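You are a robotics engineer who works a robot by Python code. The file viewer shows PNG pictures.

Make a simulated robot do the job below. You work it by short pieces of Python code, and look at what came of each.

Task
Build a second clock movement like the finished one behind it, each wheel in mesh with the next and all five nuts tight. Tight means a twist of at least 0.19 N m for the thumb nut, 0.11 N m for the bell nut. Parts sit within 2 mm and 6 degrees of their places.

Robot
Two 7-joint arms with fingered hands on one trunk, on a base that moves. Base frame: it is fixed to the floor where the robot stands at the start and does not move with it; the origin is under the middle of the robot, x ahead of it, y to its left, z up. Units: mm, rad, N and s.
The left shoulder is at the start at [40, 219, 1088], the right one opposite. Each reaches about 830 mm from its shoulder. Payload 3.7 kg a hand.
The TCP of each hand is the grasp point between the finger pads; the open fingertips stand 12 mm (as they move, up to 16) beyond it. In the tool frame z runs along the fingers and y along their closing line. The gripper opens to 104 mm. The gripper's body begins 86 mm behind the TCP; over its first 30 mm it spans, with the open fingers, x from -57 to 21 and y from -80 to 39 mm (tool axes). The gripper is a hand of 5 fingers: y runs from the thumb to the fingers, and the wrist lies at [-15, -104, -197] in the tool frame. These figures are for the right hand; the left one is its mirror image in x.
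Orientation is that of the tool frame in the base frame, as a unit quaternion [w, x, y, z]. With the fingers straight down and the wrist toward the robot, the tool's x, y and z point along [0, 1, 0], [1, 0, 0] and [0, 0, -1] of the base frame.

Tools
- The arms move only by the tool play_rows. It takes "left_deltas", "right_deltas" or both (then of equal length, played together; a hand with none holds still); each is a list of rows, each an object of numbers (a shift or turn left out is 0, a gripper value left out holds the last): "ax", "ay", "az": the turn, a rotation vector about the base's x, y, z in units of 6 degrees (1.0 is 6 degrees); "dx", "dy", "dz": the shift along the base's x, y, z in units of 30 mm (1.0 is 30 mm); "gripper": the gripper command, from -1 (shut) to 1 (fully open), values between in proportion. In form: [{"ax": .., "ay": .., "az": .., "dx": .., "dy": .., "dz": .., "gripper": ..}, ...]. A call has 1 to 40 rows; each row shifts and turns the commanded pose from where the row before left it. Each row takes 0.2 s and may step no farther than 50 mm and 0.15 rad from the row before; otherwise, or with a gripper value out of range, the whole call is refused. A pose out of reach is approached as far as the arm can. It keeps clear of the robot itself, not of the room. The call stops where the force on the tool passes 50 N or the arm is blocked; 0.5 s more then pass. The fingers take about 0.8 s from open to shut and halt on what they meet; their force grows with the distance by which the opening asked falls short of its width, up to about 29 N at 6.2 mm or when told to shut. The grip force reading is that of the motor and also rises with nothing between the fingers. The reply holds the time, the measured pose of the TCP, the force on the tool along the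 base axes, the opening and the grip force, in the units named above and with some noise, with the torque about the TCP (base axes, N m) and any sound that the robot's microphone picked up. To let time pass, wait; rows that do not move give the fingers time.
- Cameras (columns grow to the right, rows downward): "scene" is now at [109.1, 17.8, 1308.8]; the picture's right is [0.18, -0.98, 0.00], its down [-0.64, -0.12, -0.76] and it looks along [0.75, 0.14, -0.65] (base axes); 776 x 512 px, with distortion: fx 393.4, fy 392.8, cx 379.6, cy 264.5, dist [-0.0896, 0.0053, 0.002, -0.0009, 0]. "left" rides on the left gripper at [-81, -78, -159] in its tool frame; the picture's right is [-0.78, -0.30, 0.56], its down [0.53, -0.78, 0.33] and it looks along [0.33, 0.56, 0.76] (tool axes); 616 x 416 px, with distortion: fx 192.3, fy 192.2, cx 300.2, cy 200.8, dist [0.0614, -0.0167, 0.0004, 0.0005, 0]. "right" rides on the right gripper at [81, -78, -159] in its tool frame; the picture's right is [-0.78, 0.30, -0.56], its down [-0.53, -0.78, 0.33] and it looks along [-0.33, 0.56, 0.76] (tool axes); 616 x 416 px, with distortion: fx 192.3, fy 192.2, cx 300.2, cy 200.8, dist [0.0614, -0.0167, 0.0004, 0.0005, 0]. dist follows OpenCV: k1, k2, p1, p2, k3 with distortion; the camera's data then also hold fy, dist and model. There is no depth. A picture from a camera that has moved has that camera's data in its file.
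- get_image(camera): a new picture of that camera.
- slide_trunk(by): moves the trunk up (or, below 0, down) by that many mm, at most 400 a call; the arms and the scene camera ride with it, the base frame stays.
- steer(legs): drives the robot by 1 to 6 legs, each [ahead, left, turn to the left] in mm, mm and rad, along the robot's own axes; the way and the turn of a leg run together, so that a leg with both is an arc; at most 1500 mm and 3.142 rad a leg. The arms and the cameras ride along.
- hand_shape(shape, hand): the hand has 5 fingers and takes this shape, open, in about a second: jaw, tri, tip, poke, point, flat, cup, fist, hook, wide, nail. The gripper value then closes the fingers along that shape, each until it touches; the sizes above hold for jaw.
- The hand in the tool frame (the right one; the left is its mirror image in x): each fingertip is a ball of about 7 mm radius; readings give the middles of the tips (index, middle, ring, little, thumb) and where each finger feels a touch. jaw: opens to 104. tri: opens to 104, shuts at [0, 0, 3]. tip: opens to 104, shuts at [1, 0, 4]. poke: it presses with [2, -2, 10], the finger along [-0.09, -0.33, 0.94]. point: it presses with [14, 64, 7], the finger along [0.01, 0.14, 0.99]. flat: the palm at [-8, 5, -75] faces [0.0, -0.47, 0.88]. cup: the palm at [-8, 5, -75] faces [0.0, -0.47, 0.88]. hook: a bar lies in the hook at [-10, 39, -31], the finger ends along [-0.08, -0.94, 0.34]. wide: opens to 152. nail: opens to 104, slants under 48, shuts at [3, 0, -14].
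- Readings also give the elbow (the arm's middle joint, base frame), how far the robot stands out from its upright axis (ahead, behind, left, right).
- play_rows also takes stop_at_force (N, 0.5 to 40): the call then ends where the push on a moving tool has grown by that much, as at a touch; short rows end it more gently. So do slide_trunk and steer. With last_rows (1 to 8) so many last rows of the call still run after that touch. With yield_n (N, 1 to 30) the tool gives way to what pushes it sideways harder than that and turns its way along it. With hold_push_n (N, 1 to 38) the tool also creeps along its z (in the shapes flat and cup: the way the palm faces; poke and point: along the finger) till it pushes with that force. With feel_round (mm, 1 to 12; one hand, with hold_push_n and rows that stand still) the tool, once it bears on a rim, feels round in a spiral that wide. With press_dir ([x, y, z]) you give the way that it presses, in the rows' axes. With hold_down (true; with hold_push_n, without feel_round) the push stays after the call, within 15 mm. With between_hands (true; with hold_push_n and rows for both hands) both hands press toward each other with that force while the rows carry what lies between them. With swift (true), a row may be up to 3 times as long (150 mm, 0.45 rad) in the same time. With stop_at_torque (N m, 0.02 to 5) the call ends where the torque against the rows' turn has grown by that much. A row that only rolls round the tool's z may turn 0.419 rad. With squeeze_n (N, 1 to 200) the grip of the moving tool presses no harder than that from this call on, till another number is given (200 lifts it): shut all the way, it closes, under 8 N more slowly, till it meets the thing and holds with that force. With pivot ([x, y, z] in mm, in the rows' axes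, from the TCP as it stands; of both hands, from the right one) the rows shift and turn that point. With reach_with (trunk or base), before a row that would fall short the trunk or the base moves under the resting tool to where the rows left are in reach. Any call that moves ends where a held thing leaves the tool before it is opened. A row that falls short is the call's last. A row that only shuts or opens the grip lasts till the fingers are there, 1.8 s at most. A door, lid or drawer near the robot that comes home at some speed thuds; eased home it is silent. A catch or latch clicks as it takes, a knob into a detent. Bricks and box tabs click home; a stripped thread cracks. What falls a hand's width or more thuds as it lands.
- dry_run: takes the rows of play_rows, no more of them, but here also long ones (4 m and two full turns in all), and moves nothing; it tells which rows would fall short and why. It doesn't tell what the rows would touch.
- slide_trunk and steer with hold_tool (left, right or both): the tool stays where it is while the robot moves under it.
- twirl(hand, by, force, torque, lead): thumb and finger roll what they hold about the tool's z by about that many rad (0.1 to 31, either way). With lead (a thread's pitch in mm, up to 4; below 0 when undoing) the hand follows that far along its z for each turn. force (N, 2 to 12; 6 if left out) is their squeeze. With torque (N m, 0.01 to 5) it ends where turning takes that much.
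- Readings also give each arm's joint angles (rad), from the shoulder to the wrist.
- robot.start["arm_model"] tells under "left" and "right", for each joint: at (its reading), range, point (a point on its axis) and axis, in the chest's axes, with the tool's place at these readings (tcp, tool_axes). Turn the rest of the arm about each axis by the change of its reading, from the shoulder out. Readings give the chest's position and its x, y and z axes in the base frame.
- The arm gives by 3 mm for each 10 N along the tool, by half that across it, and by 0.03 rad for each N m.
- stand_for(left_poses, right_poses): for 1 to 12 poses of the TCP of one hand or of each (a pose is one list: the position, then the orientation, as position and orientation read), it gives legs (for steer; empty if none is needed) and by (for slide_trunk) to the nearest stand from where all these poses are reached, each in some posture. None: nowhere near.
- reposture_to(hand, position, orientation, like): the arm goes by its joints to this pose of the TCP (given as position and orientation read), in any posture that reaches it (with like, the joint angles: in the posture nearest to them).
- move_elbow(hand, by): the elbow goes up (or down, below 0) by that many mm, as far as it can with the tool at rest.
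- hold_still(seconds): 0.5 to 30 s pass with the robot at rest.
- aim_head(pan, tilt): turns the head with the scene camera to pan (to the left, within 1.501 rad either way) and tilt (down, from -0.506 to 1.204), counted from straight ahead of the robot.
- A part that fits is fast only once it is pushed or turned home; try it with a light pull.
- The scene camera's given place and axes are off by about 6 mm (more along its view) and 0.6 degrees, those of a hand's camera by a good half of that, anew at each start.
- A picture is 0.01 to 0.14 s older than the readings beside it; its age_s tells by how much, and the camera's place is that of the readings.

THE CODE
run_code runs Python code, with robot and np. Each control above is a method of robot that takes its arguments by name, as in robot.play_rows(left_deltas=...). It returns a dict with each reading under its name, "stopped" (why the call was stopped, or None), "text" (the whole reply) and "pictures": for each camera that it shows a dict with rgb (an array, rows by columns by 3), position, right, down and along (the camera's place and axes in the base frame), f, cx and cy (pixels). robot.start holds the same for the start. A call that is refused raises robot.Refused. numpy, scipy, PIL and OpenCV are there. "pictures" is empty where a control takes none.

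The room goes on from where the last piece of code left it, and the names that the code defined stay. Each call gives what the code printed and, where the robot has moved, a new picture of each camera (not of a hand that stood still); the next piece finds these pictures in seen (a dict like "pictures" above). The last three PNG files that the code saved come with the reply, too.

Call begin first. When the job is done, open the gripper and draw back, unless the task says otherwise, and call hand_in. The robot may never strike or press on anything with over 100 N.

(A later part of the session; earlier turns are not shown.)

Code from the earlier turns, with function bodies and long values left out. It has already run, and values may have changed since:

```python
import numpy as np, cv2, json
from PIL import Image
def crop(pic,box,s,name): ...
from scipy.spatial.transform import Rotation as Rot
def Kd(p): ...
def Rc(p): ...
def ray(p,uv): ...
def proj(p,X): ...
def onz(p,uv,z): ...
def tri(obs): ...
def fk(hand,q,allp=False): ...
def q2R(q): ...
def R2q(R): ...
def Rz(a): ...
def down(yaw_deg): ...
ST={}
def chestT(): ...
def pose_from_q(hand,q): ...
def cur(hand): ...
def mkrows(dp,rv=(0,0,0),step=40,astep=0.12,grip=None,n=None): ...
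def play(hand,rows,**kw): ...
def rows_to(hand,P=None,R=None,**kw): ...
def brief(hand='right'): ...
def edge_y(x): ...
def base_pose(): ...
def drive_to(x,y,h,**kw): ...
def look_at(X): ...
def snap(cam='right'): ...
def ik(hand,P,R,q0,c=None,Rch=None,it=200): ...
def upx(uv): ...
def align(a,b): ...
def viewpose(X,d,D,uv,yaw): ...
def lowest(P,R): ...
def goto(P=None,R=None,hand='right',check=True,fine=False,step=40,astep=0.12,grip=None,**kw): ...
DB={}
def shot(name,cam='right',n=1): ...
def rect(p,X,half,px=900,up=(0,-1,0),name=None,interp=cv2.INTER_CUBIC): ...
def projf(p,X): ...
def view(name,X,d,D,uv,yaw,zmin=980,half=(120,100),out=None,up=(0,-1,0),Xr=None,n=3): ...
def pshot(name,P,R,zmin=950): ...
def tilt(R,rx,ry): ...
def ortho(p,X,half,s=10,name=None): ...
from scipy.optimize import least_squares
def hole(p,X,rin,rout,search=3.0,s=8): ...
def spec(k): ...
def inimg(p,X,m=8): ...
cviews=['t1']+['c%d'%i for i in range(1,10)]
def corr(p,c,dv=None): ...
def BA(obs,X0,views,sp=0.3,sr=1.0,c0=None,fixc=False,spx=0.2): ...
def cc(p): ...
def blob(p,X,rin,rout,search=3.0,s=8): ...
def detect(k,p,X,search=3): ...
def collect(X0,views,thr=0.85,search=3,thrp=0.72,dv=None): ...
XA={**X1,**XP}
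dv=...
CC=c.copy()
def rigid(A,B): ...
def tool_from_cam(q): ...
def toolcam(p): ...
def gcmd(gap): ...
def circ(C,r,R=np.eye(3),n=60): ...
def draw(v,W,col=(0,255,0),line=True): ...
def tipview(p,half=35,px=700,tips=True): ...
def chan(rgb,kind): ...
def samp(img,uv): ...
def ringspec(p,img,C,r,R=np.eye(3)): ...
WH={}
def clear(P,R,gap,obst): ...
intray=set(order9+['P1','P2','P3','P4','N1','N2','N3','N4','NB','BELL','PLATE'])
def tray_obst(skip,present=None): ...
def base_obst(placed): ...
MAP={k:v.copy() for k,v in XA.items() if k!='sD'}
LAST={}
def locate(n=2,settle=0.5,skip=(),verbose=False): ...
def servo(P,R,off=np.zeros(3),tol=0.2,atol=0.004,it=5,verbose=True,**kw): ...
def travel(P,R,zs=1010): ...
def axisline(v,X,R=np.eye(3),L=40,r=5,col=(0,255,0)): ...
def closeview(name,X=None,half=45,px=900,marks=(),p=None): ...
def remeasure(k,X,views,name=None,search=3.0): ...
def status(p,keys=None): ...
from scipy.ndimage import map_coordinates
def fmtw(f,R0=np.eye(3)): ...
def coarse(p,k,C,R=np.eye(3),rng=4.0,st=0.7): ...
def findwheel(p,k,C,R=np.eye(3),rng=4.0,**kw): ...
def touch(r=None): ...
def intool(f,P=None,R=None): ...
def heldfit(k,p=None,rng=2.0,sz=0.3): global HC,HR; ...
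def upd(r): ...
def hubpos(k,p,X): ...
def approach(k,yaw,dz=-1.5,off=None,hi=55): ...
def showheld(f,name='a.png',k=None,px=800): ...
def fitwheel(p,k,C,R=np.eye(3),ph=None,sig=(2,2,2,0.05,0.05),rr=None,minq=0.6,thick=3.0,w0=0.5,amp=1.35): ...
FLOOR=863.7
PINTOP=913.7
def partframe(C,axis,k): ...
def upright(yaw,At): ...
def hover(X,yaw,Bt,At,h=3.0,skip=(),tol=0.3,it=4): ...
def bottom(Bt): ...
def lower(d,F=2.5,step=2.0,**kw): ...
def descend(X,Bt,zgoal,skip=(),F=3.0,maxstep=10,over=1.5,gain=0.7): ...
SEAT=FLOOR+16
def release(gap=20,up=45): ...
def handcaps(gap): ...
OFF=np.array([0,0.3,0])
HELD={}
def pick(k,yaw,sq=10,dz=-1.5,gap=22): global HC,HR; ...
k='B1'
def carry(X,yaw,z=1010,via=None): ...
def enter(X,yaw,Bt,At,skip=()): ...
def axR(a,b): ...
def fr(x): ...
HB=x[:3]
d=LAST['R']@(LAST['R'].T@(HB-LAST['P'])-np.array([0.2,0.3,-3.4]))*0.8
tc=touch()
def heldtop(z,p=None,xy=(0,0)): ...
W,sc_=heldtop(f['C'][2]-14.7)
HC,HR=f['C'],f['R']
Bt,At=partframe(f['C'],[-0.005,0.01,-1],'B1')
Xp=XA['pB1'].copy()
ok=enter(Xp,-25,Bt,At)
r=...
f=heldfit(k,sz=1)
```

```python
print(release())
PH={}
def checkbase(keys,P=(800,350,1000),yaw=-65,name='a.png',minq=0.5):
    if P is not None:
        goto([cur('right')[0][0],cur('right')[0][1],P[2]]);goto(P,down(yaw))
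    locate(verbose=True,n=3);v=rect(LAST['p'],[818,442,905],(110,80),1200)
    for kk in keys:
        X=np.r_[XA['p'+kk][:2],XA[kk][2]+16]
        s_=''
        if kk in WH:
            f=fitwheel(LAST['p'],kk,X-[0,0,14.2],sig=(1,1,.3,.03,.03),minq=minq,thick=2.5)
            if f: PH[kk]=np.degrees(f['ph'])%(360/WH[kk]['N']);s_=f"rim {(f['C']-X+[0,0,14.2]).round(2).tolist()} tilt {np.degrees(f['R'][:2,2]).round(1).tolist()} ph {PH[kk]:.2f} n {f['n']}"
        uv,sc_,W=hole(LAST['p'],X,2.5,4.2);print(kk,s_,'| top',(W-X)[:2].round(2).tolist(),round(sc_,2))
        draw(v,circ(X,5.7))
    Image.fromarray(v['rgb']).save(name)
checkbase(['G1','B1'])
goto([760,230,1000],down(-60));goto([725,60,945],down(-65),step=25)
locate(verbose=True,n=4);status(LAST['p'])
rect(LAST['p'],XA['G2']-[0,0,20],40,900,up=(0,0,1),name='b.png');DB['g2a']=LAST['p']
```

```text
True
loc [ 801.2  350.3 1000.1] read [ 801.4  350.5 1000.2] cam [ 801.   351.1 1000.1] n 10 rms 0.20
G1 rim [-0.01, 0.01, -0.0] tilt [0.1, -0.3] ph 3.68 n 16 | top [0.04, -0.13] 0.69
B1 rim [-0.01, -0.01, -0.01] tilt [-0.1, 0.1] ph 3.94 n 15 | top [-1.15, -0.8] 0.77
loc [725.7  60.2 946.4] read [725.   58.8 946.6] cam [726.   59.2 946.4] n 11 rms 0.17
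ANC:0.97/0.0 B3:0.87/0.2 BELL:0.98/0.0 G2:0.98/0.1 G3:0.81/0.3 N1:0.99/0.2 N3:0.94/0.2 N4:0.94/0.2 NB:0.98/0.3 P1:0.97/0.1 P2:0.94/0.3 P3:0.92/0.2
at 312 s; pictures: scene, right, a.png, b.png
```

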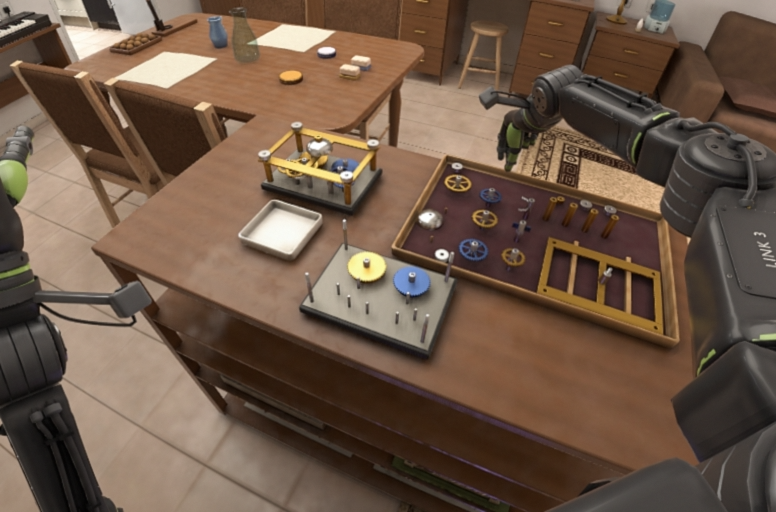

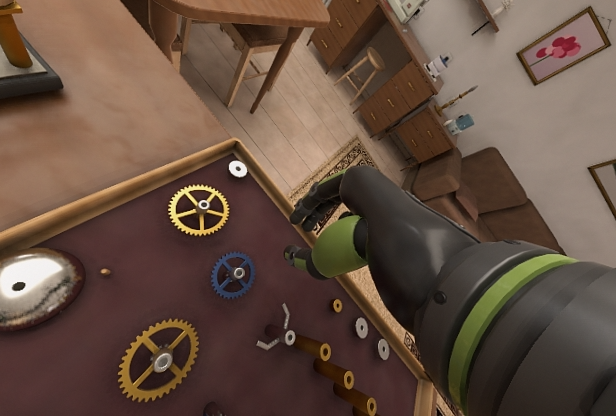

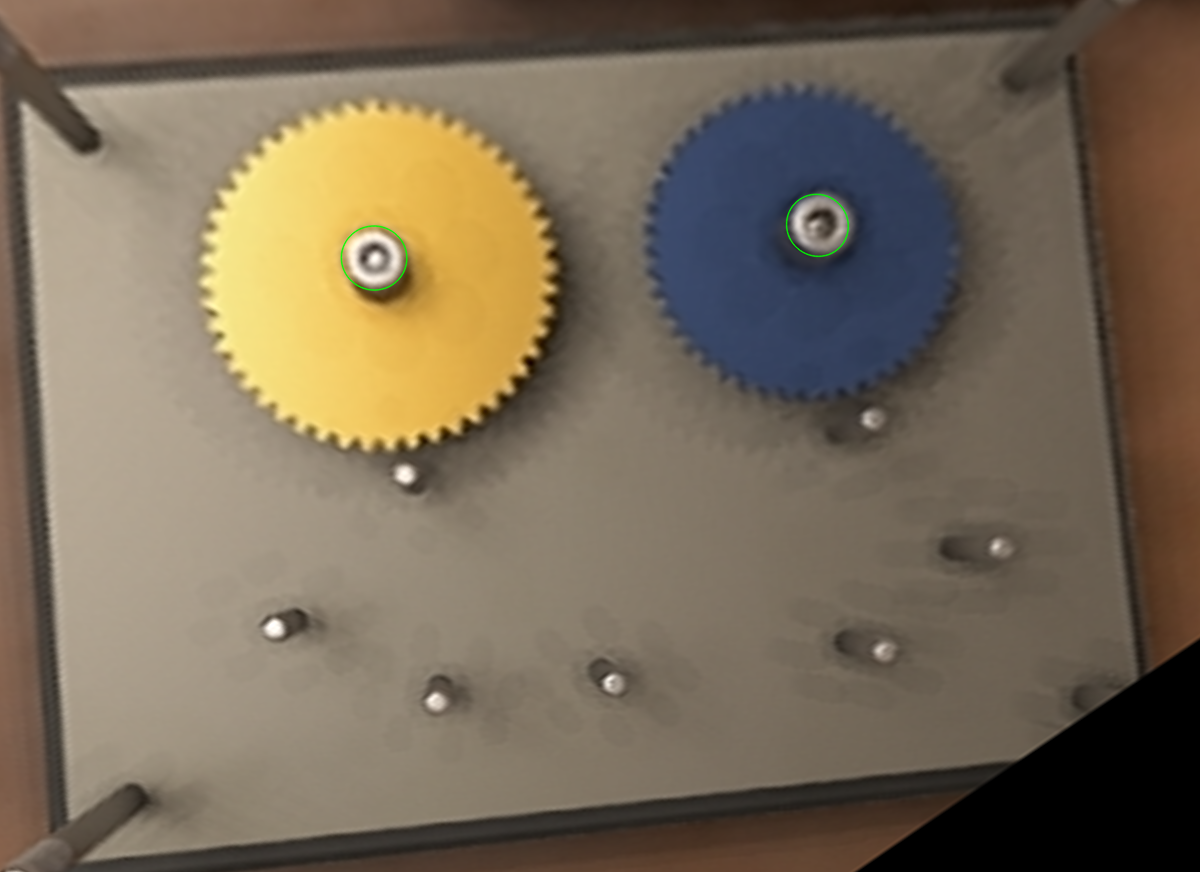

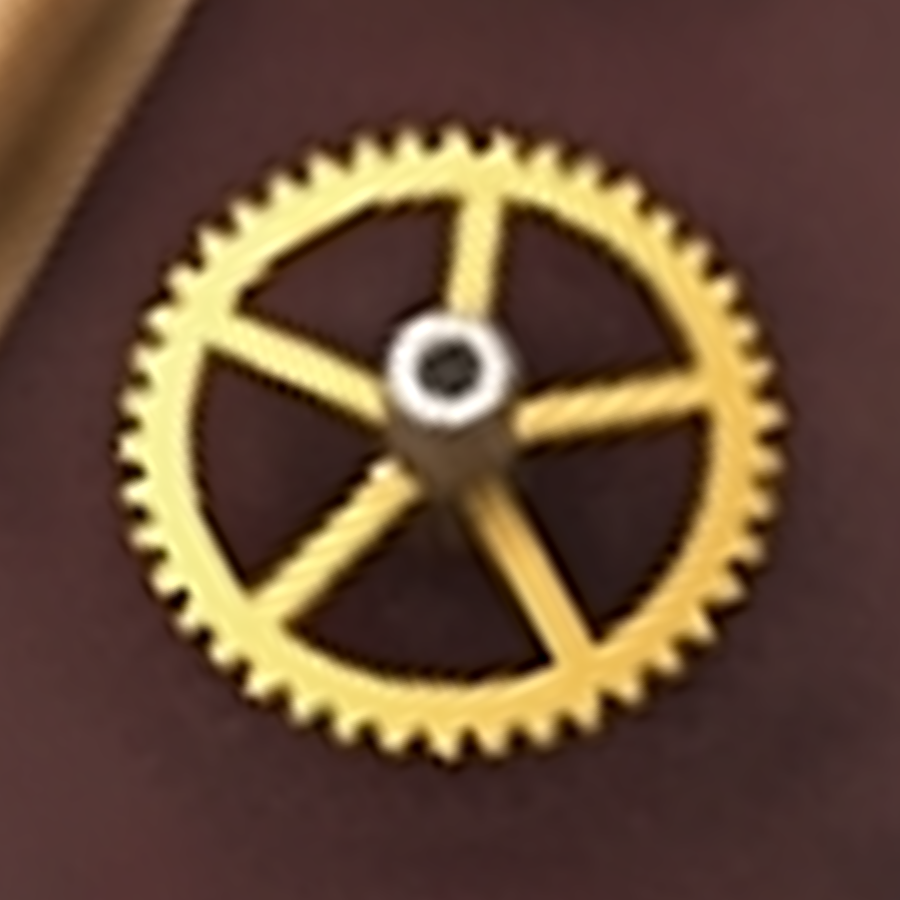

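```python
def fitwheel(p,k,C,R=np.eye(3),ph=None,sig=(2,2,2,0.05,0.05),rr=None,minq=0.6,thick=2.5,w0=0.5,amp=1.35):
    N=WH[k]['N'];r0=WH[k]['r'] if rr is None else rr
    img=p['rgb'].astype(np.float64);ns=N//3
    th=np.linspace(0,2*np.pi,N*10,endpoint=False);rho=np.arange(-2.4,4.01,0.4)
    TH_,RH=np.meshgrid(th,rho,indexing='ij')
    loc=np.c_[((r0+RH)*np.cos(TH_)).ravel(),((r0+RH)*np.sin(TH_)).ravel(),np.zeros(TH_.size)]
    def pose(x): return np.array(C,float)+x[:3],Rot.from_rotvec(R@np.array([x[3],x[4],0])).as_matrix()@R
    vv=loc-(R.T@(p['position']-np.array(C)));sh=vv[:,:2]/(-vv[:,2:3])
    pol=[(np.hypot(*(loc[:,:2]+sh*d).T)-r0,np.arctan2(*(loc[:,:2]+sh*d).T[::-1])) for d in np.linspace(0,thick,4)]
    def sect(x):
        c_,R_=pose(x);uv=projf(p,c_+loc@R_.T)
        I=np.stack([map_coordinates(img[...,i],[uv[:,1],uv[:,0]],order=1,mode='nearest') for i in range(3)],-1).reshape(ns,-1,3)
        ms=[1/(1+np.exp((r_-amp*np.cos(N*(t_-x[5])))/w0)) for r_,t_ in pol]
        M=np.stack([ms[0],np.max(ms,0)-ms[0]],-1).reshape(ns,-1,2)
        I=I-I.mean(1,keepdims=True);M=M-M.mean(1,keepdims=True)
        A=np.einsum('sij,sik->sjk',M,M)+np.diag([1e-3,0.3]);g=np.linalg.solve(A,np.einsum('sij,sic->sjc',M,I))
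        res=I-np.einsum('sij,sjc->sic',M,g);tot=(I*I).sum((1,2))+2000
        return res/np.sqrt(tot)[:,None,None],1-((res*res).sum((1,2))+2000)/tot,g
    cand=[ph] if ph is not None else np.arange(8)/8*2*np.pi/N
    x=max((np.r_[np.zeros(5),c_] for c_ in cand),key=lambda x:(np.clip(sect(x)[1],0,1)**3).sum())
    hs=np.array([.08,.08,.08,.003,.003,.002])
    for it in range(3):
        q=sect(x)[1];w=np.clip((q-(0.35 if it==0 else minq))/0.25,0,1)
        if (w>0).sum()<3: return None
        f=lambda x:np.r_[(sect(x)[0]*w[:,None,None]).ravel()*12,x[:5]/np.array(sig)]
        J=lambda x:np.stack([(f(x+h)-f(x-h))/(2*h.sum()) for h in np.diag(hs)],1)
        x=least_squares(f,x,jac=J,x_scale=hs,max_nfev=8).x
    q=sect(x)[1];c_,R_=pose(x)
    return dict(C=c_,R=R_,ph=x[5],q=q,n=int((q>minq).sum()),ns=ns)
allv={v:corr(DB[v],CC,dv[v]) for v in cviews};allv['g2a']=DB['g2a']
for kk,vv in [('G2',['t1','c2','c3','c7','g2a']),('G3',['t1','c1','c2','c3','g2a']),('B2',['t1','c1','c7','c8']),('G4',['t1','c1','c7','c5'])]:
    obs_=[]
    for v in vv:
        f=fitwheel(allv[v],kk,XA[kk]-[0,0,14.5],sig=(2,2,0.05,0.05,0.05))
        if f: print(kk,v,(f['C']-XA[kk]).round(2).tolist(),np.degrees(f['R'][:2,2]).round(1),f['n']);obs_.append((allv[v],projf(allv[v],f['C'])[0]))
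    X,e=tri(obs_);print('  ->',(X-XA[kk]).round(2).tolist(),e)
ims=[]
for kk,v in [('G3','g2a'),('G3','t1'),('FLY','c3'),('B2','t1'),('G4','c3'),('B3','c3')]:
    im=ortho(allv[v],XA[kk]-[0,0,18],12,16).astype(float);im=(255*(im/255)**0.55).astype(np.uint8);ims.append(im)
Image.fromarray(np.vstack([np.hstack(ims[:3]),np.hstack(ims[3:])])).save('a.png')
```

```text
G2 t1 [-0.06, -0.14, -14.51] [ 0.  -0.6] 14
G2 c2 [-0.09, -0.0, -14.51] [0.2 0. ] 14
G2 c3 [-0.33, 0.14, -14.5] [0.2 0.5] 12
G2 c7 [-0.27, 0.21, -14.51] [ 0.1 -0.3] 14
G2 g2a [0.02, 0.04, -14.51] [-0.1 -0.2] 14
  -> [-0.04, -0.09, -14.8] [0.2, 0.1, 0.1, 0.2, 0.1]
G3 t1 [-0.21, -0.01, -14.5] [-1.4 -0.7] 12
G3 c1 [-0.19, -0.07, -14.5] [-1.1 -1.1] 12
G3 c2 [-0.14, 0.04, -14.5] [-0.7  0.4] 12
G3 c3 [-0.24, 0.01, -14.5] [-0.1  0.1] 9
G3 g2a [-0.07, -0.09, -14.5] [-0.4 -0.4] 12
  -> [-0.17, -0.03, -14.59] [0.1, 0.1, 0.1, 0.1, 0.1]
B2 t1 [-0.18, 0.06, -14.5] [-0.4  0.2] 13
B2 c1 [-0.18, 0.02, -14.5] [-1.2 -0.4] 13
B2 c7 [-0.14, 0.04, -14.5] [-1.8  0.4] 13
B2 c8 [-0.23, -0.18, -14.5] [-0.1 -2. ] 13
  -> [-0.12, 0.01, -14.14] [0.0, 0.0, 0.1, 0.1]
G4 t1 [-0.09, 0.04, -14.5] [ 0.1 -0.5] 10
G4 c1 [-0.1, 0.11, -14.5] [-0.2 -0.3] 10
G4 c7 [-0.24, -0.0, -14.5] [-1.8 -0.9] 10
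G4 c5 [-0.36, 0.13, -14.5] [-0.4  0.4] 10
  -> [-0.22, 0.06, -14.66] [0.0, 0.1, 0.1, 0.0]
at 312 s; pictures: a.png
```

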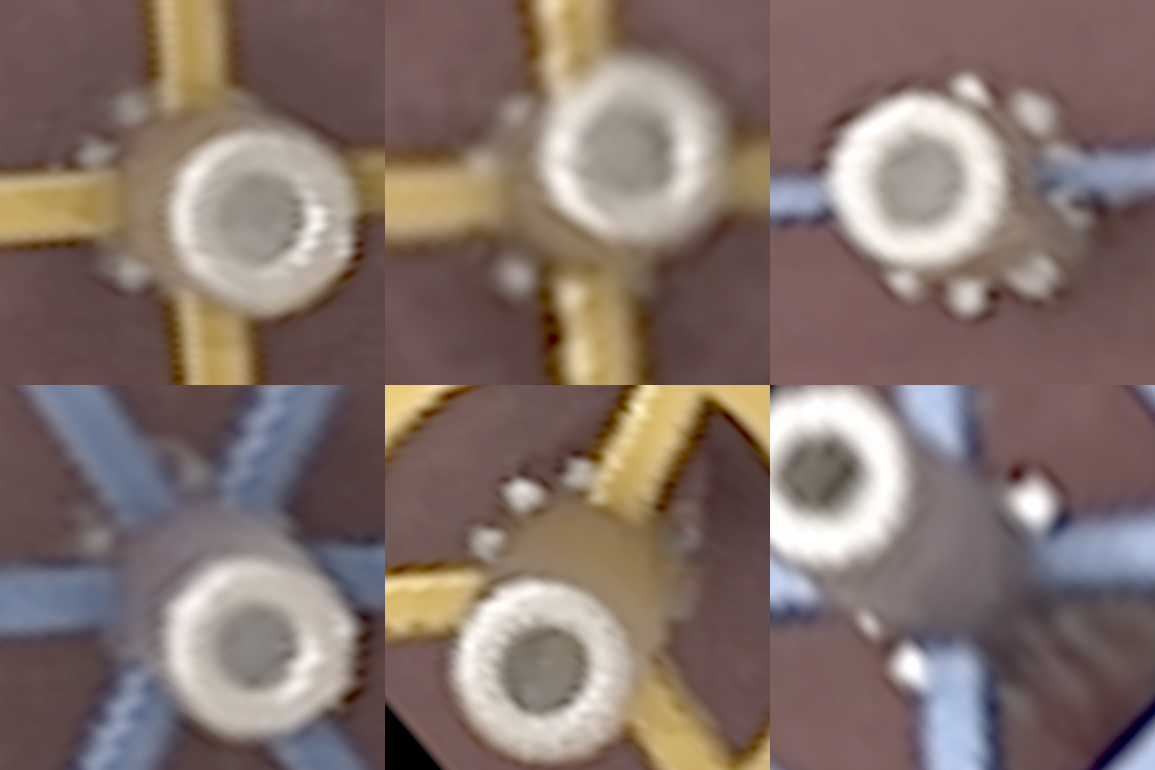

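```python
DZ=14.6
def heldfit(k,p=None,rng=1.5,sz=0.3,verbose=True):
    global HC,HR
    p=toolcam(LAST['p'] if p is None else p)
    f=findwheel(p,k,HC,HR,rng=rng,sig=(2,2,sz,0.06,0.06))
    if f is None: print('held: no fit');return None
    W,sc_=heldtop(f['C'][2]-DZ,p=LAST['p'],xy=f['C'][:2]);f['top']=W if sc_>0.8 else None
    if verbose: print('held C',f['C'].round(2).tolist(),'axis(deg)',np.degrees(f['R'][:2,2]).round(2).tolist(),'ph %.2f'%np.degrees(f['ph']),'n',f['n'],'top',W[:2].round(2).tolist(),round(sc_,2),'touch',[t for t in (touch() or []) if t])
    return f
def approach(k,yaw,dz=-2.8,off=None,hi=55):
    off=OFF if off is None else off
    Rk=down(yaw);T=MAP[k]-Rk@off
    if not travel(T+[0,0,hi],Rk,zs=T[2]+hi if np.linalg.norm((cur('right')[0]-T)[:2])<110 else 1000): return False
    goto(T+[0,0,18],Rk,step=15)
    locate(skip=(k,))
    if k in WH:
        f=findwheel(LAST['p'],k,MAP[k]-[0,0,DZ],rng=3,sig=(2,2,0.05,0.005,0.005));print('part',fmtw(f))
        if f is None or f['n']<4: print('part not confirmed');return False
        MAP[k][:2]=f['C'][:2];T=MAP[k]-Rk@off;HELD['ph_tray']=np.degrees(f['ph'])
    rv=Rot.from_matrix(Rk@LAST['R'].T).as_rotvec()
    play('right',mkrows(T+[0,0,13]-LAST['P'],rv,step=10))
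    locate(skip=(k,))
    r=play('right',mkrows(T+[0,0,dz+1.5]-LAST['P'],step=5),stop_at_force=3)
    if r['stopped']: print(brief());return False
    servo(T+[0,0,dz],Rk,tol=0.35,it=3,atol=0.015,skip=(k,),verbose=False)
    print('part in tool before closing',(LAST['R'].T@(MAP[k]-LAST['P'])).round(2).tolist(),touch())
    return True
def pick(k,yaw,sq=6,dz=-2.8,gap=21,lift=22):
    global HC,HR
    play('right',mkrows([0,0,0],grip=gcmd(gap)))
    if not approach(k,yaw,dz=dz): print('approach failed',brief());return False
    r=play('right',mkrows([0,0,0],grip=-1),squeeze_n=sq)
    locate(skip=(k,),settle=1.0,n=3);print(brief(),touch())
    HELD.update(k=k,top=LAST['R'].T@(MAP[k]-LAST['P']),Rpick=LAST['R'].copy(),f=None)
    if k in WH:
        f=findwheel(LAST['p'],k,MAP[k]-[0,0,DZ],sig=(2,2,0.2,0.05,0.05));print('gripped',fmtw(f))
        if f is None: return False
        HC,HR=intool(f)
    tc=touch()
    if tc is None or sum(t is not None for t in tc)<3: print('not three contacts');return False
    r=play('right',mkrows([0,0,lift],step=3),stop_at_force=5)
    print(brief())
    if r['stopped']: return False
    MAP.pop(k,None);intray.discard(k)
    locate(n=3,settle=0.6)
    if k in WH: HELD['f']=heldfit(k)
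    return True
k='G2'
ok=pick(k,-62);print(ok)
if ok:
    for i in range(2):
        play('right',mkrows([-12,-4,0],step=6)+mkrows([12,4,0],step=6));locate(n=3,settle=2);HELD['f']=heldfit(k)
showheld(HELD.get('f'),k=k)
```

```text
part C=[807.07, 103.05, 889.88] tilt(deg)=[-0.08, -0.21] ph=7.56 n=11/14 q=0.91
part in tool before closing [0.31, 0.29, -1.99] None
t=321.2 right p=[806.8 102.7 901.6] yaw=-62.0 z=(0.004,0.001,-1.000) F=[0.0, 0.3, 0.5] T=[0.01, 0.0, 0.0] gap=4.0 gf=3.9 stop=None [[3.3, 5.2, 4.7], [-4.6, 4.5, 3.7], None, None, [-0.2, -4.2, 3.1]]
gripped C=[807.56, 103.08, 889.82] tilt(deg)=[-0.31, 0.25] ph=1.09 n=7/14 q=0.92
t=323.2 right p=[806.5 104.3 925.6] yaw=-62.0 z=(0.004,0.001,-1.000) F=[0.1, -0.7, -0.9] T=[0.0, 0.01, -0.05] gap=4.5 gf=4.3 stop=None
held C [0.33, 0.1, 11.77] axis(deg) [-1.14, 1.06] ph 0.74 n 7 top [0.61, 0.65] 0.75 touch [[4.2, 4.9, 3.7], [-5.7, 5.6, 3.7], [0.6, -4.3, 2.9]]
True
held C [-0.22, 0.37, 11.75] axis(deg) [-0.56, 1.78] ph 6.46 n 7 top [0.07, 1.02] 0.71 touch [[4.3, 5.3, 5.1], [-5.7, 5.5, 3.5], [-0.4, -3.5, 2.6]]
held C [-0.35, 0.28, 11.75] axis(deg) [-0.35, 1.31] ph 7.28 n 7 top [-0.04, 1.02] 0.68 touch [[4.6, 4.6, 3.9], [-6.5, 5.5, 2.7], [-0.6, -3.5, 3.1]]
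at 331 s; pictures: scene, right, a.png
```

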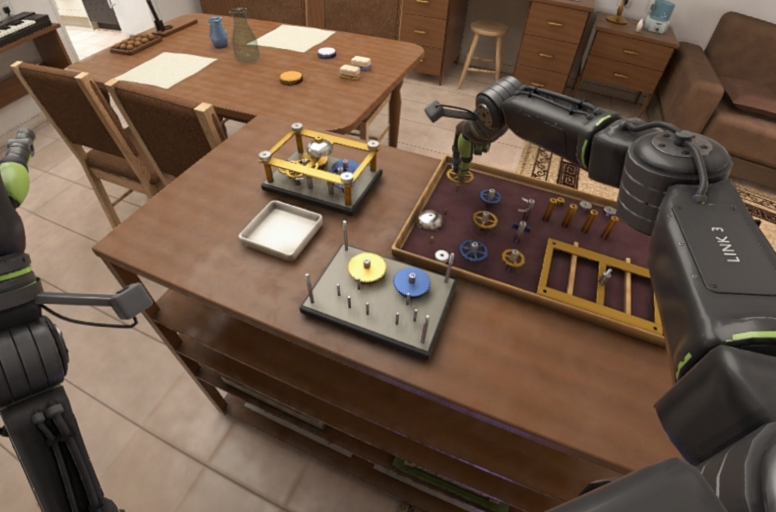

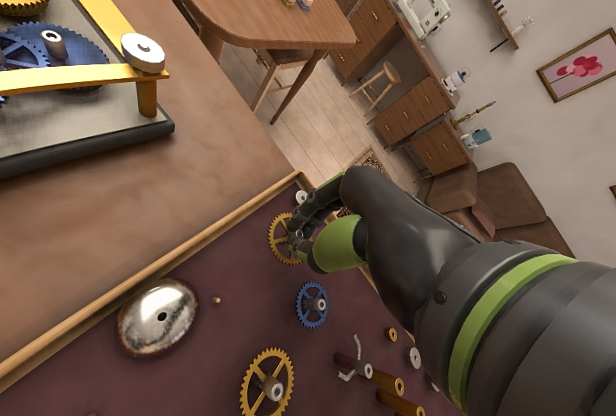

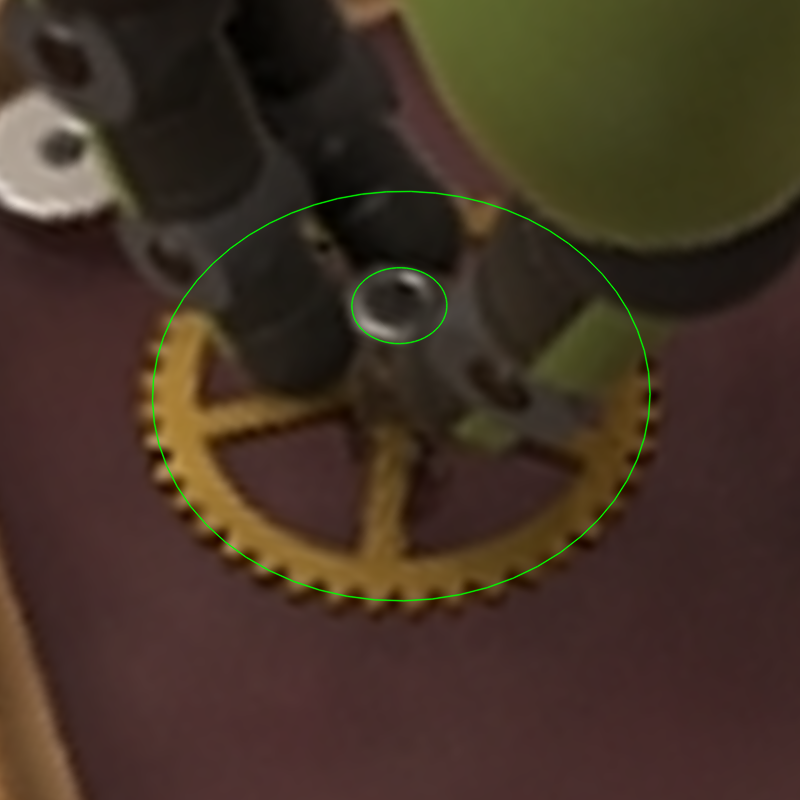

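```python
NSP=dict(G2=5,G3=4,G4=3,B2=6,B3=4)
def spoke(p,k,C,R,guess=None,rng=20):
    img=chan(p['rgb'],k[0]).astype(np.float32);n=NSP[k];rs=np.arange(9.5,WH[k]['r']-5,0.7)
    a=np.arange(0,360,0.5);prof=[]
    for r_ in rs:
        W=np.array(C)+r_*np.c_[np.cos(np.radians(a)),np.sin(np.radians(a)),0*a]@R.T;prof.append(samp(img,projf(p,W)))
    pr=np.mean(prof,0);from scipy.ndimage import gaussian_filter1d as g1
    pr=g1(pr,5,mode='wrap')-g1(pr,25,mode='wrap');per=360/n
    c=np.arange(0,per,0.25) if guess is None else guess+np.arange(-rng,rng,0.25)
    sc_=[np.clip(np.interp((x+per*np.arange(n))%360,a,pr),0,None).sum() for x in c]
    return c[int(np.argmax(sc_))]
SP0={kk:spoke(allv['t1'],kk,XA[kk]-[0,0,DZ],np.eye(3),0) for kk in NSP};print(SP0)
def heldangle(k,f):
    """world angle of the spoke that pointed along +x in the tray"""
    Rw=LAST['R']@f['R'];base=np.degrees(np.arctan2(Rw[1,0],Rw[0,0]))
    return base+spoke(toolcam(LAST['p']),k,f['C'],f['R'],SP0[k],rng=25)
def meshturn(prev,k,leaf0=16.0):
    d=XA['p'+k]-XA['p'+prev];al=np.degrees(np.arctan2(d[1],d[0]));pit=360/WH[prev]['N']
    g=(PH[prev]+pit/2-al+pit/2)%pit-pit/2
    return (al+180-g*WH[prev]['N']/10-leaf0)%36
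def lowcarry(k,X,yaw,via=None,step=18):
    z=930+(XA[k][2]-FLOOR)-3
    p0,_=cur('right')
    if not goto([p0[0],p0[1],z],None,step=10): return False
    if via is not None and not goto([via[0],via[1],z],down(via[2]),step=step,astep=0.05): return False
    return goto([X[0],X[1],z],down(yaw),step=step,astep=0.05)
print('turn needed',meshturn('G1','G2'),'now',heldangle(k,HELD['f'])-SP0[k])
ok=lowcarry(k,XA['pG2'],-47,via=(835,330,-55));print(ok,brief())
locate(n=4,verbose=True);f=HELD['f']=heldfit(k);showheld(f,k=k);print('turn now',heldangle(k,f)-SP0[k])
```

```text
{'G2': np.float64(4.0), 'G3': np.float64(4.5), 'G4': np.float64(4.0), 'B2': np.float64(4.0), 'B3': np.float64(4.5)}
turn needed 14.632889149563539 now -8.473520453494757
True t=337.9 right p=[856.1 450.5 967.7] yaw=-46.9 z=(0.004,0.001,-1.000) F=[-0.2, -0.6, 0.1] T=[0.03, 0.0, 0.01] gap=5.1 gf=5.9 stop=None
loc [855.1 450.2 967.7] read [856.2 450.4 967.6] cam [854.8 450.3 967.9] n 8 rms 0.16
held C [-0.21, 0.21, 11.71] axis(deg) [1.43, -1.01] ph 7.25 n 7 top [-0.35, 1.01] 0.64 touch [[3.6, 5.1, 2.6], [-6.6, 4.1, 3.5], [-1.2, -4.7, 3.3]]
turn now 39.80498227570081
at 338 s; pictures: scene, right, a.png
```

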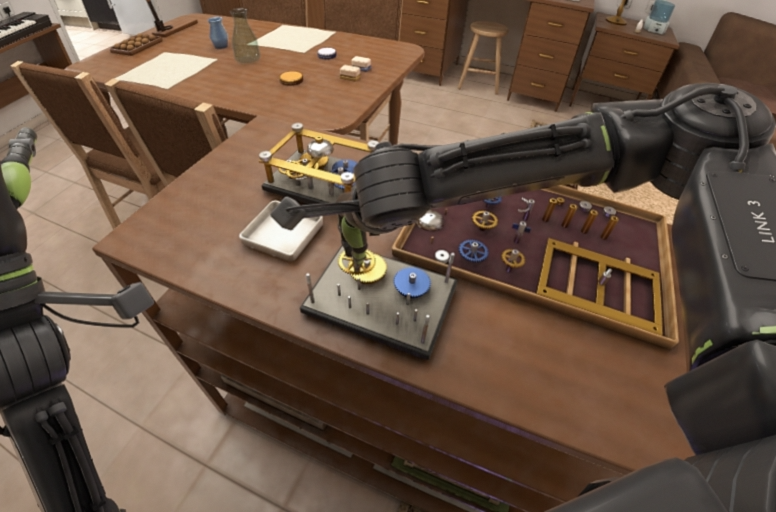

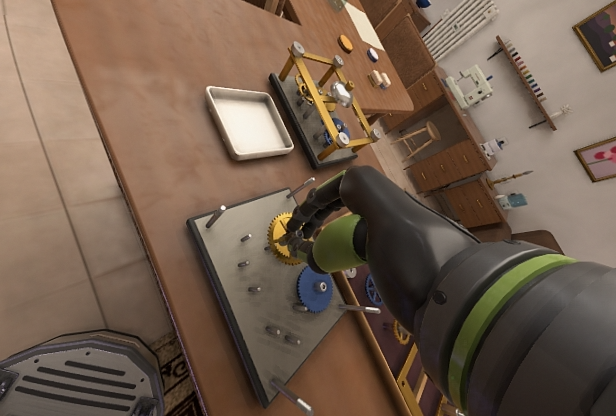

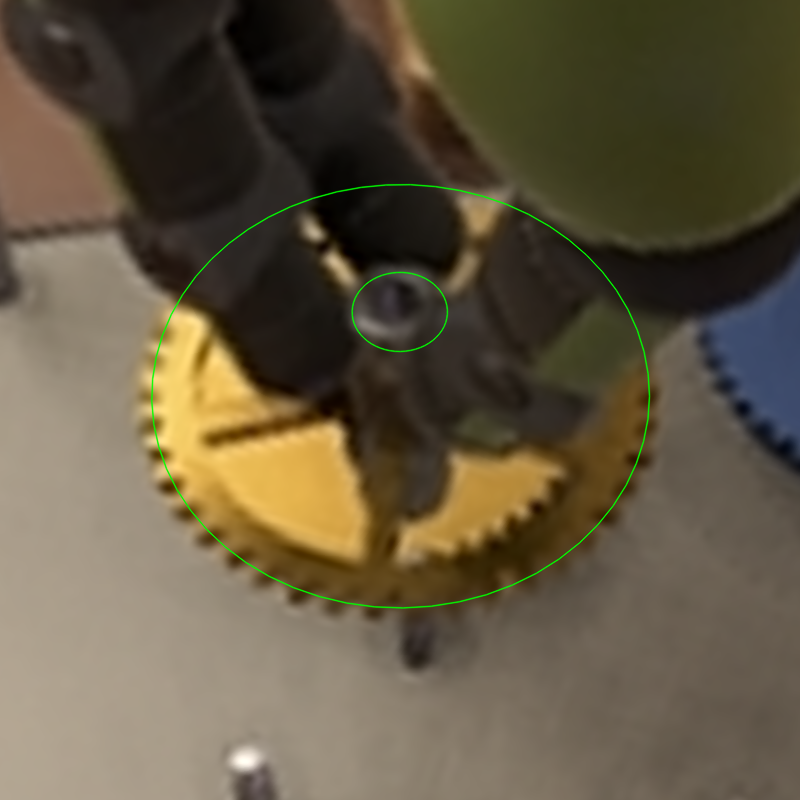

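```python
def partframe(C,axis,k):
    axis=np.array(axis,float);axis/=np.linalg.norm(axis)
    L=XA[k][2]-DZ-FLOOR
    return np.array(C,float)-axis*L,axis
def arborview(Bt,At,name='a.png',r=4,gamma=0.6,half=22,pin=None,px=800):
    v=rect(toolcam(LAST['p']),[0,0,Bt[2]-10],half,px,up=(0,0,-1))
    v['rgb']=(255*(v['rgb']/255.)**gamma).astype(np.uint8)
    draw(v,circ(Bt,r,align(np.array([0,0,1.]),-At)));draw(v,np.array([Bt,Bt+At*3]))
    if pin is not None: draw(v,circ(LAST['R'].T@(pin-LAST['P']),1.7),(255,0,0))
    if name: Image.fromarray(v['rgb']).save(name)
    return v
goto([850,470,967],down(-39),step=8,astep=0.04)
locate(n=5,verbose=True);f=heldfit(k)
Bt,At=partframe([-0.25,0.25,11.75],[0,0.02,-1],k);print(Bt)
v=arborview(Bt,At)
```

```text
loc [849.  468.2 967.6] read [848.  469.8 967.5] cam [849.8 467.8 968.3] n 8 rms 0.23
held C [0.54, -0.17, 11.92] axis(deg) [-1.71, 0.24] ph 4.12 n 6 top [-0.03, 0.41] 0.66 touch [[4.0, 5.2, 4.1], [-4.9, 4.5, 4.4], [-0.2, -3.8, 3.2]]
[-0.2 -0.3 37.9]
at 340 s; pictures: scene, right, a.png
```

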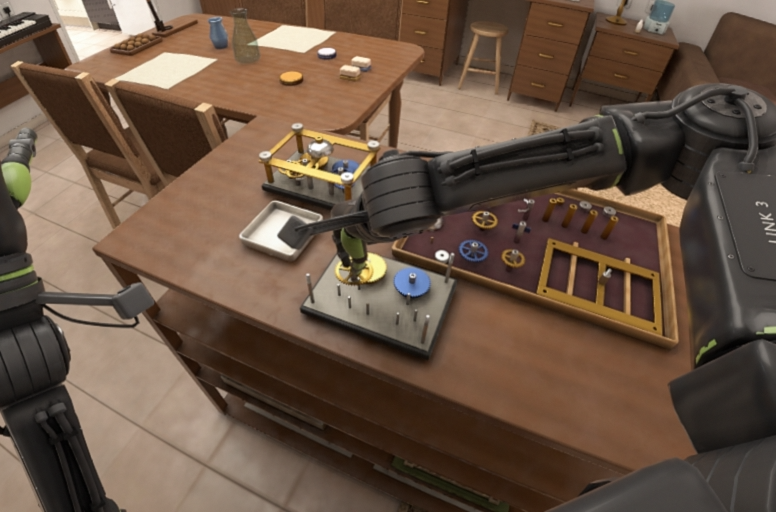

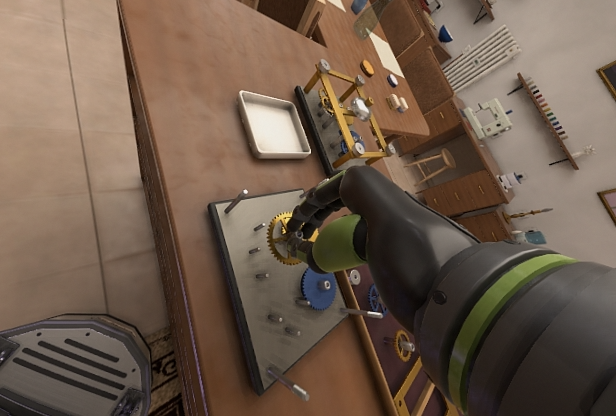

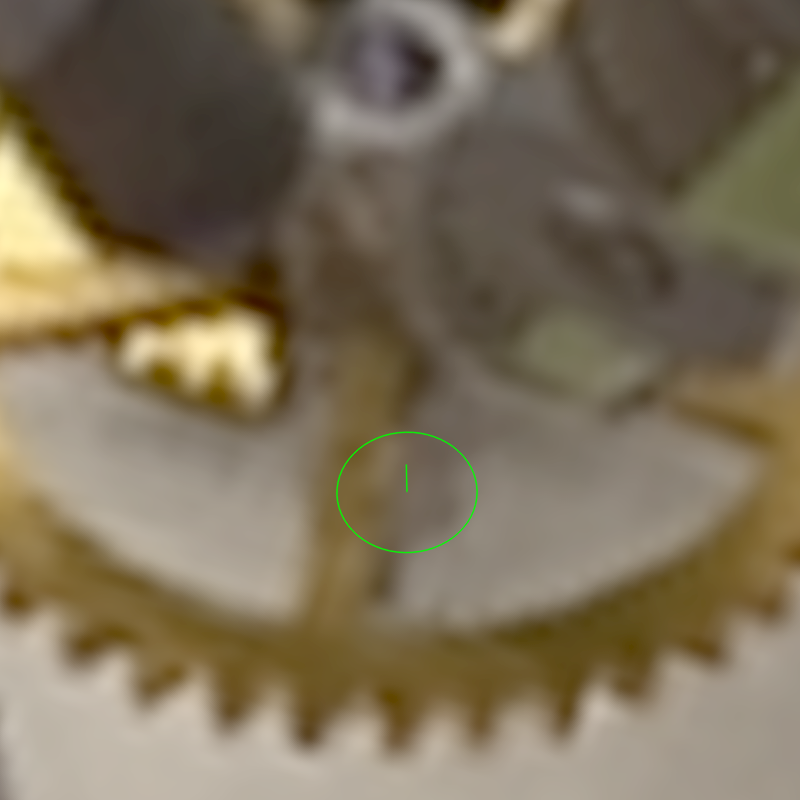

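```python
def estframe(k,f,wfit=0.7):
    ax=f['R'][:,2]*wfit+np.array([0,0.015,-1])*(1-wfit)
    return partframe(f['C'],ax,k)
def insert(k,yaw,X=None,tries=7):
    global Bt,At
    X=np.r_[XA['p'+k][:2],PINTOP] if X is None else X
    MAP.pop('p'+k,None)
    if k in WH: Bt,At=estframe(k,HELD['f'])
    if hover(X,yaw,Bt,At,h=2.5,tol=0.5,it=1) is None: return False
    offs=[(0,0),(0,0),(.9,0),(-.45,.8),(-.45,-.8),(1.2,1.2),(-1.6,0),(1.2,-1.2)]
    for t in range(tries):
        for j in range(3):
            locate(n=3)
            if k in WH:
                f=heldfit(k)
                if f is not None and f['n']>=4: HELD['f']=f;Bt,At=estframe(k,f)
            e=X+[*offs[t],2.0]-bottom(Bt)
            if np.abs(e[:2]).max()<0.4: break
            play('right',mkrows(e*[.8,.8,1],step=3))
        print('aim err',e.round(2).tolist())
        r=play('right',mkrows([0,0,e[2]-7.5],step=1.0),stop_at_force=2.0)
        locate();d=bottom(Bt)-X;print('bottom-pin',d,ST['right_ft_force'],r['stopped'])
        if d[2]<-2.5 and not r['stopped']: return True
        if 'left the tool' in str(r['stopped']): return False
        play('right',mkrows([0,0,3-d[2]],step=2))
    return False
HELD['f']=f
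ok=insert(k,-36,tries=1);print(ok)
if ok: f=heldfit(k)
showheld(f,k=k)
```

```text
err [-0.18, -0.22, -3.68] [-3.4, -4.5, 1.9] n 8 rms 0.22
  err [-0.92, -0.18, 0.91] [-3.4, -6.6, 1.6] n 8 rms 0.20
held C [0.68, -0.07, 11.75] axis(deg) [-2.5, -0.36] ph 5.33 n 6 top [0.25, 0.38] 0.82 touch [[4.3, 4.8, 4.1], [-4.6, 5.1, 4.2], [-0.8, -4.3, 3.0]]
held C [0.68, -0.1, 11.77] axis(deg) [-2.28, -0.23] ph 5.08 n 6 top [0.28, 0.38] 0.82 touch [[4.3, 4.5, 4.2], [-4.7, 5.0, 4.2], [0.5, -4.0, 3.5]]
aim err [0.31, -0.23, -0.35]
bottom-pin [-0.4  0.4 -5.5] [-0.6, 0.0, 0.9] None
True
held C [0.75, 0.23, 11.71] axis(deg) [-0.94, -0.67] ph 8.15 n 6 top [0.49, 0.78] 0.91 touch [[4.4, 4.5, 3.1], [-4.7, 5.2, 3.4], [-0.4, -3.7, 3.6]]
at 347 s; pictures: scene, right, a.png
```

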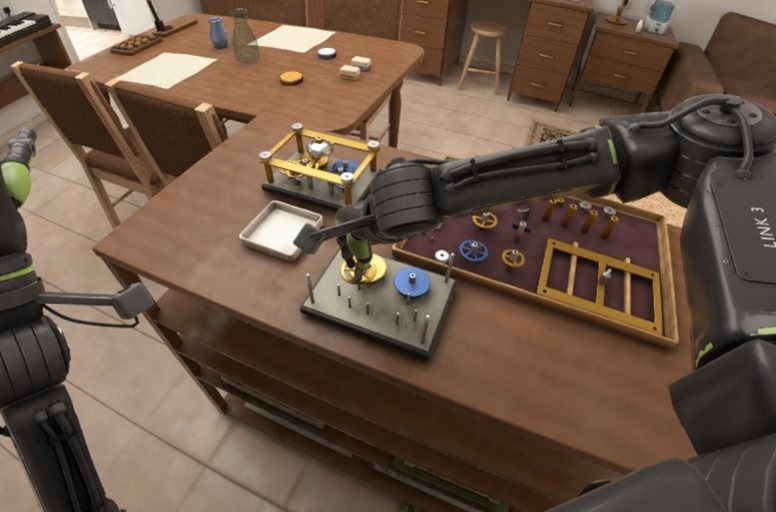

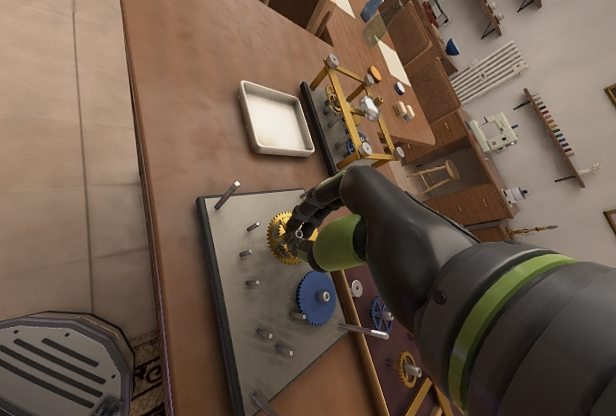

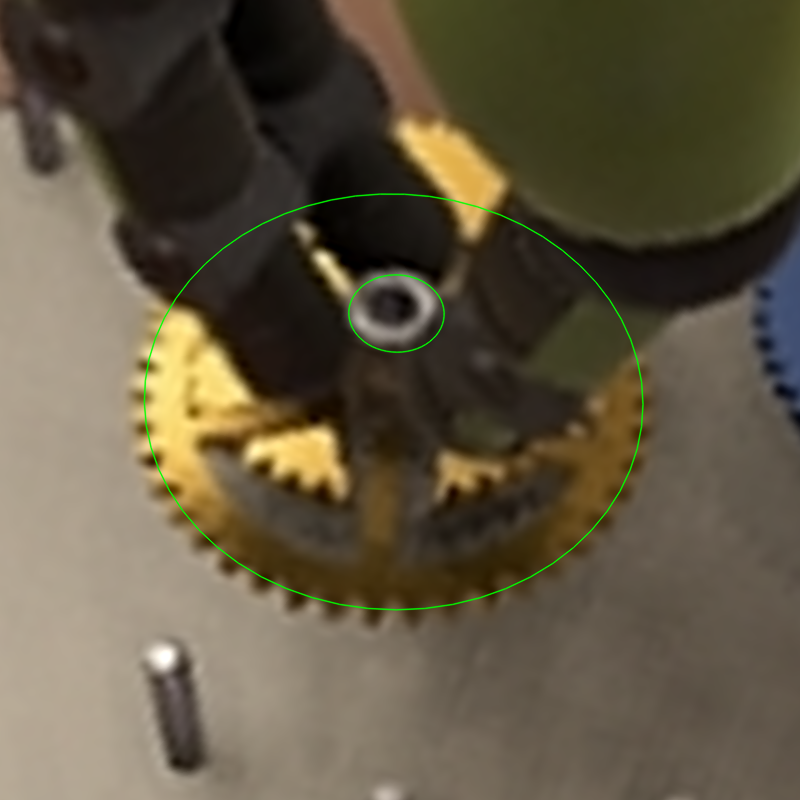

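```python
def twist(deg,dz=0,n=None,**kw):
    return play('right',mkrows([0,0,dz],[0,0,np.radians(deg)],astep=0.04,step=1.5,n=n),**kw)
twist(-3.2);locate()
Xp=np.r_[XA['p'+k][:2],PINTOP]
Bt=np.array([0.75,0.3,Bt[2]])
r=descend(Xp,Bt,SEAT,F=2.5)
f=heldfit(k);showheld(f,k=k)
```

```text
b-goal [-0.8, -0.35, 28.83] F [0.1, 0.1, 0.8] gap 4.2 stopped in row 3 (right hand): the force on the tool changed
held C [0.04, -0.01, 11.73] axis(deg) [-0.85, 0.92] ph 2.87 n 7 top [-0.19, 1.12] 0.83 touch [[4.2, 5.0, 4.0], [-5.1, 5.1, 3.3], [-1.3, -4.6, 3.1]]
at 350 s; pictures: scene, right, a.png
```

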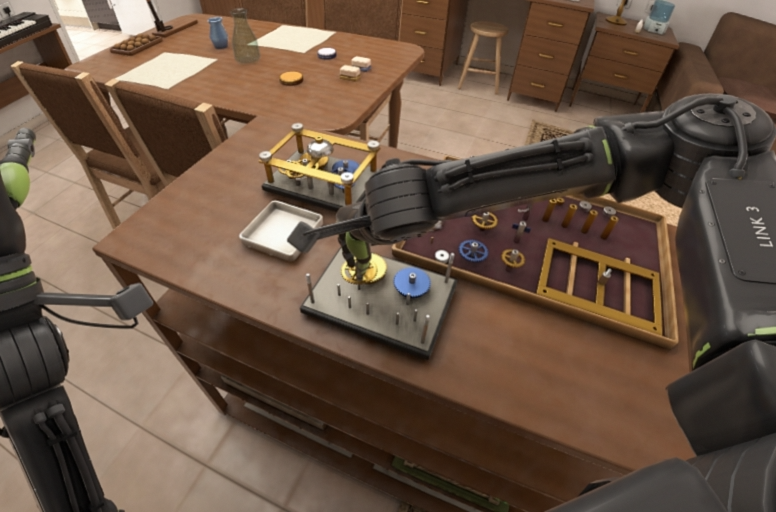

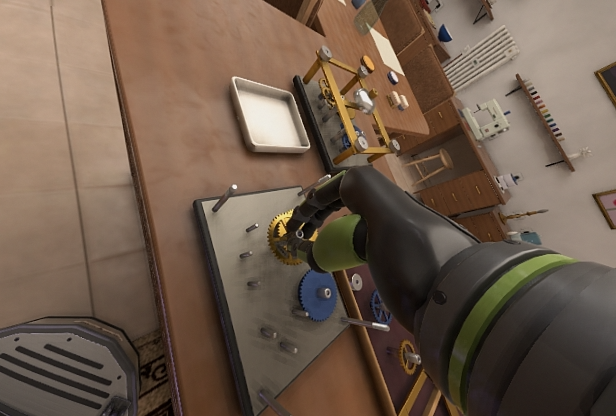

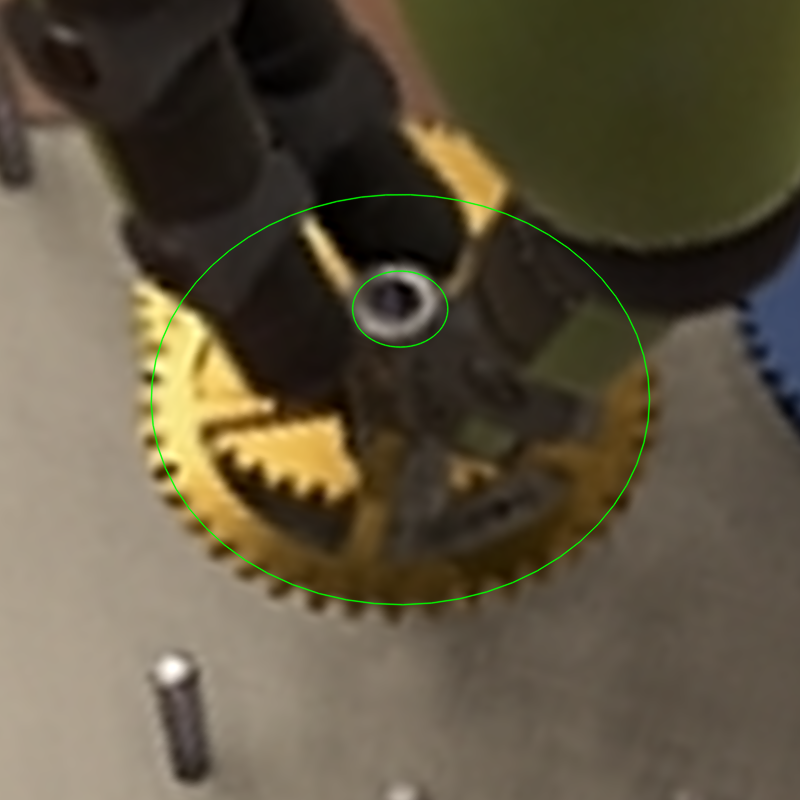

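```python
def curyaw(): 
    R=LAST['R'];return np.degrees(np.arctan2(R[1,1],R[0,1]))
def slide(k,zgoal,F=3.5,maxstep=9,n=8,over=1.5,G=None):
    """lower the held part along its pin, keeping the gripped point on the pin's axis"""
    X=XA['p'+k]
    for i in range(n):
        if k in WH:
            f=heldfit(k,verbose=False)
            if f is not None and f['n']>=4:
                HELD['f']=f;G=f['C']+f['R'][:,2]*8*0.5+[0,0,-4] if f['top'] is None else (f['C']+f['top'])/2
        G=np.array([0,0.3,4.]) if G is None else G
        g=LAST['P']+LAST['R']@G;e=X[:2]-g[:2];h=bottom(Bt)[2]-zgoal
        if np.abs(e).max()>0.6:
            play('right',mkrows([.8*e[0],.8*e[1],0]));e=e*0.2
        r=play('right',mkrows([.8*e[0],.8*e[1],-min(h+over,maxstep)],step=2.0),stop_at_force=F)
        locate();g=LAST['P']+LAST['R']@G;h=bottom(Bt)[2]-zgoal
        print('  above goal %.2f'%h,'grip off',(g-X)[:2].round(2).tolist(),'F',ST['right_ft_force'],'gap',ST['right_finger_gap'],r['stopped'] and r['stopped'][:70])
        if r['stopped'] or h<-0.3: break
    return h,r
rv=Rot.from_matrix(down(curyaw())@LAST['R'].T).as_rotvec();print(np.degrees(rv))
play('right',mkrows([0,0,0],rv*0.7+[0,0,np.radians(4)],astep=0.03));locate(n=3)
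h,r=slide(k,SEAT)
f=heldfit(k);showheld(f,k=k)
```

```text
[ 1.  -0.9 -0. ]
  above goal 18.81 grip off [0.6, -0.32] F [-0.5, -0.3, -0.3] gap 3.9 None
  above goal 10.29 grip off [0.31, -0.02] F [0.5, -0.5, -0.2] gap 3.5 None
  above goal 1.39 grip off [-0.77, 0.09] F [-0.5, 0.8, -0.3] gap 2.5 None
  above goal 0.09 grip off [0.13, -0.02] F [-0.1, 1.9, 2.4] gap 4.2 None
  above goal -0.31 grip off [0.06, -0.23] F [-0.4, 0.8, 4.4] gap 4.3 None
held C [-0.24, 0.78, 11.65] axis(deg) [0.2, -1.15] ph 4.76 n 5 top [-0.56, 1.36] 0.81 touch [[4.2, 5.7, 4.4], [-5.7, 4.7, 2.5], [-1.5, -4.3, 3.3]]
at 359 s; pictures: scene, right, a.png
```

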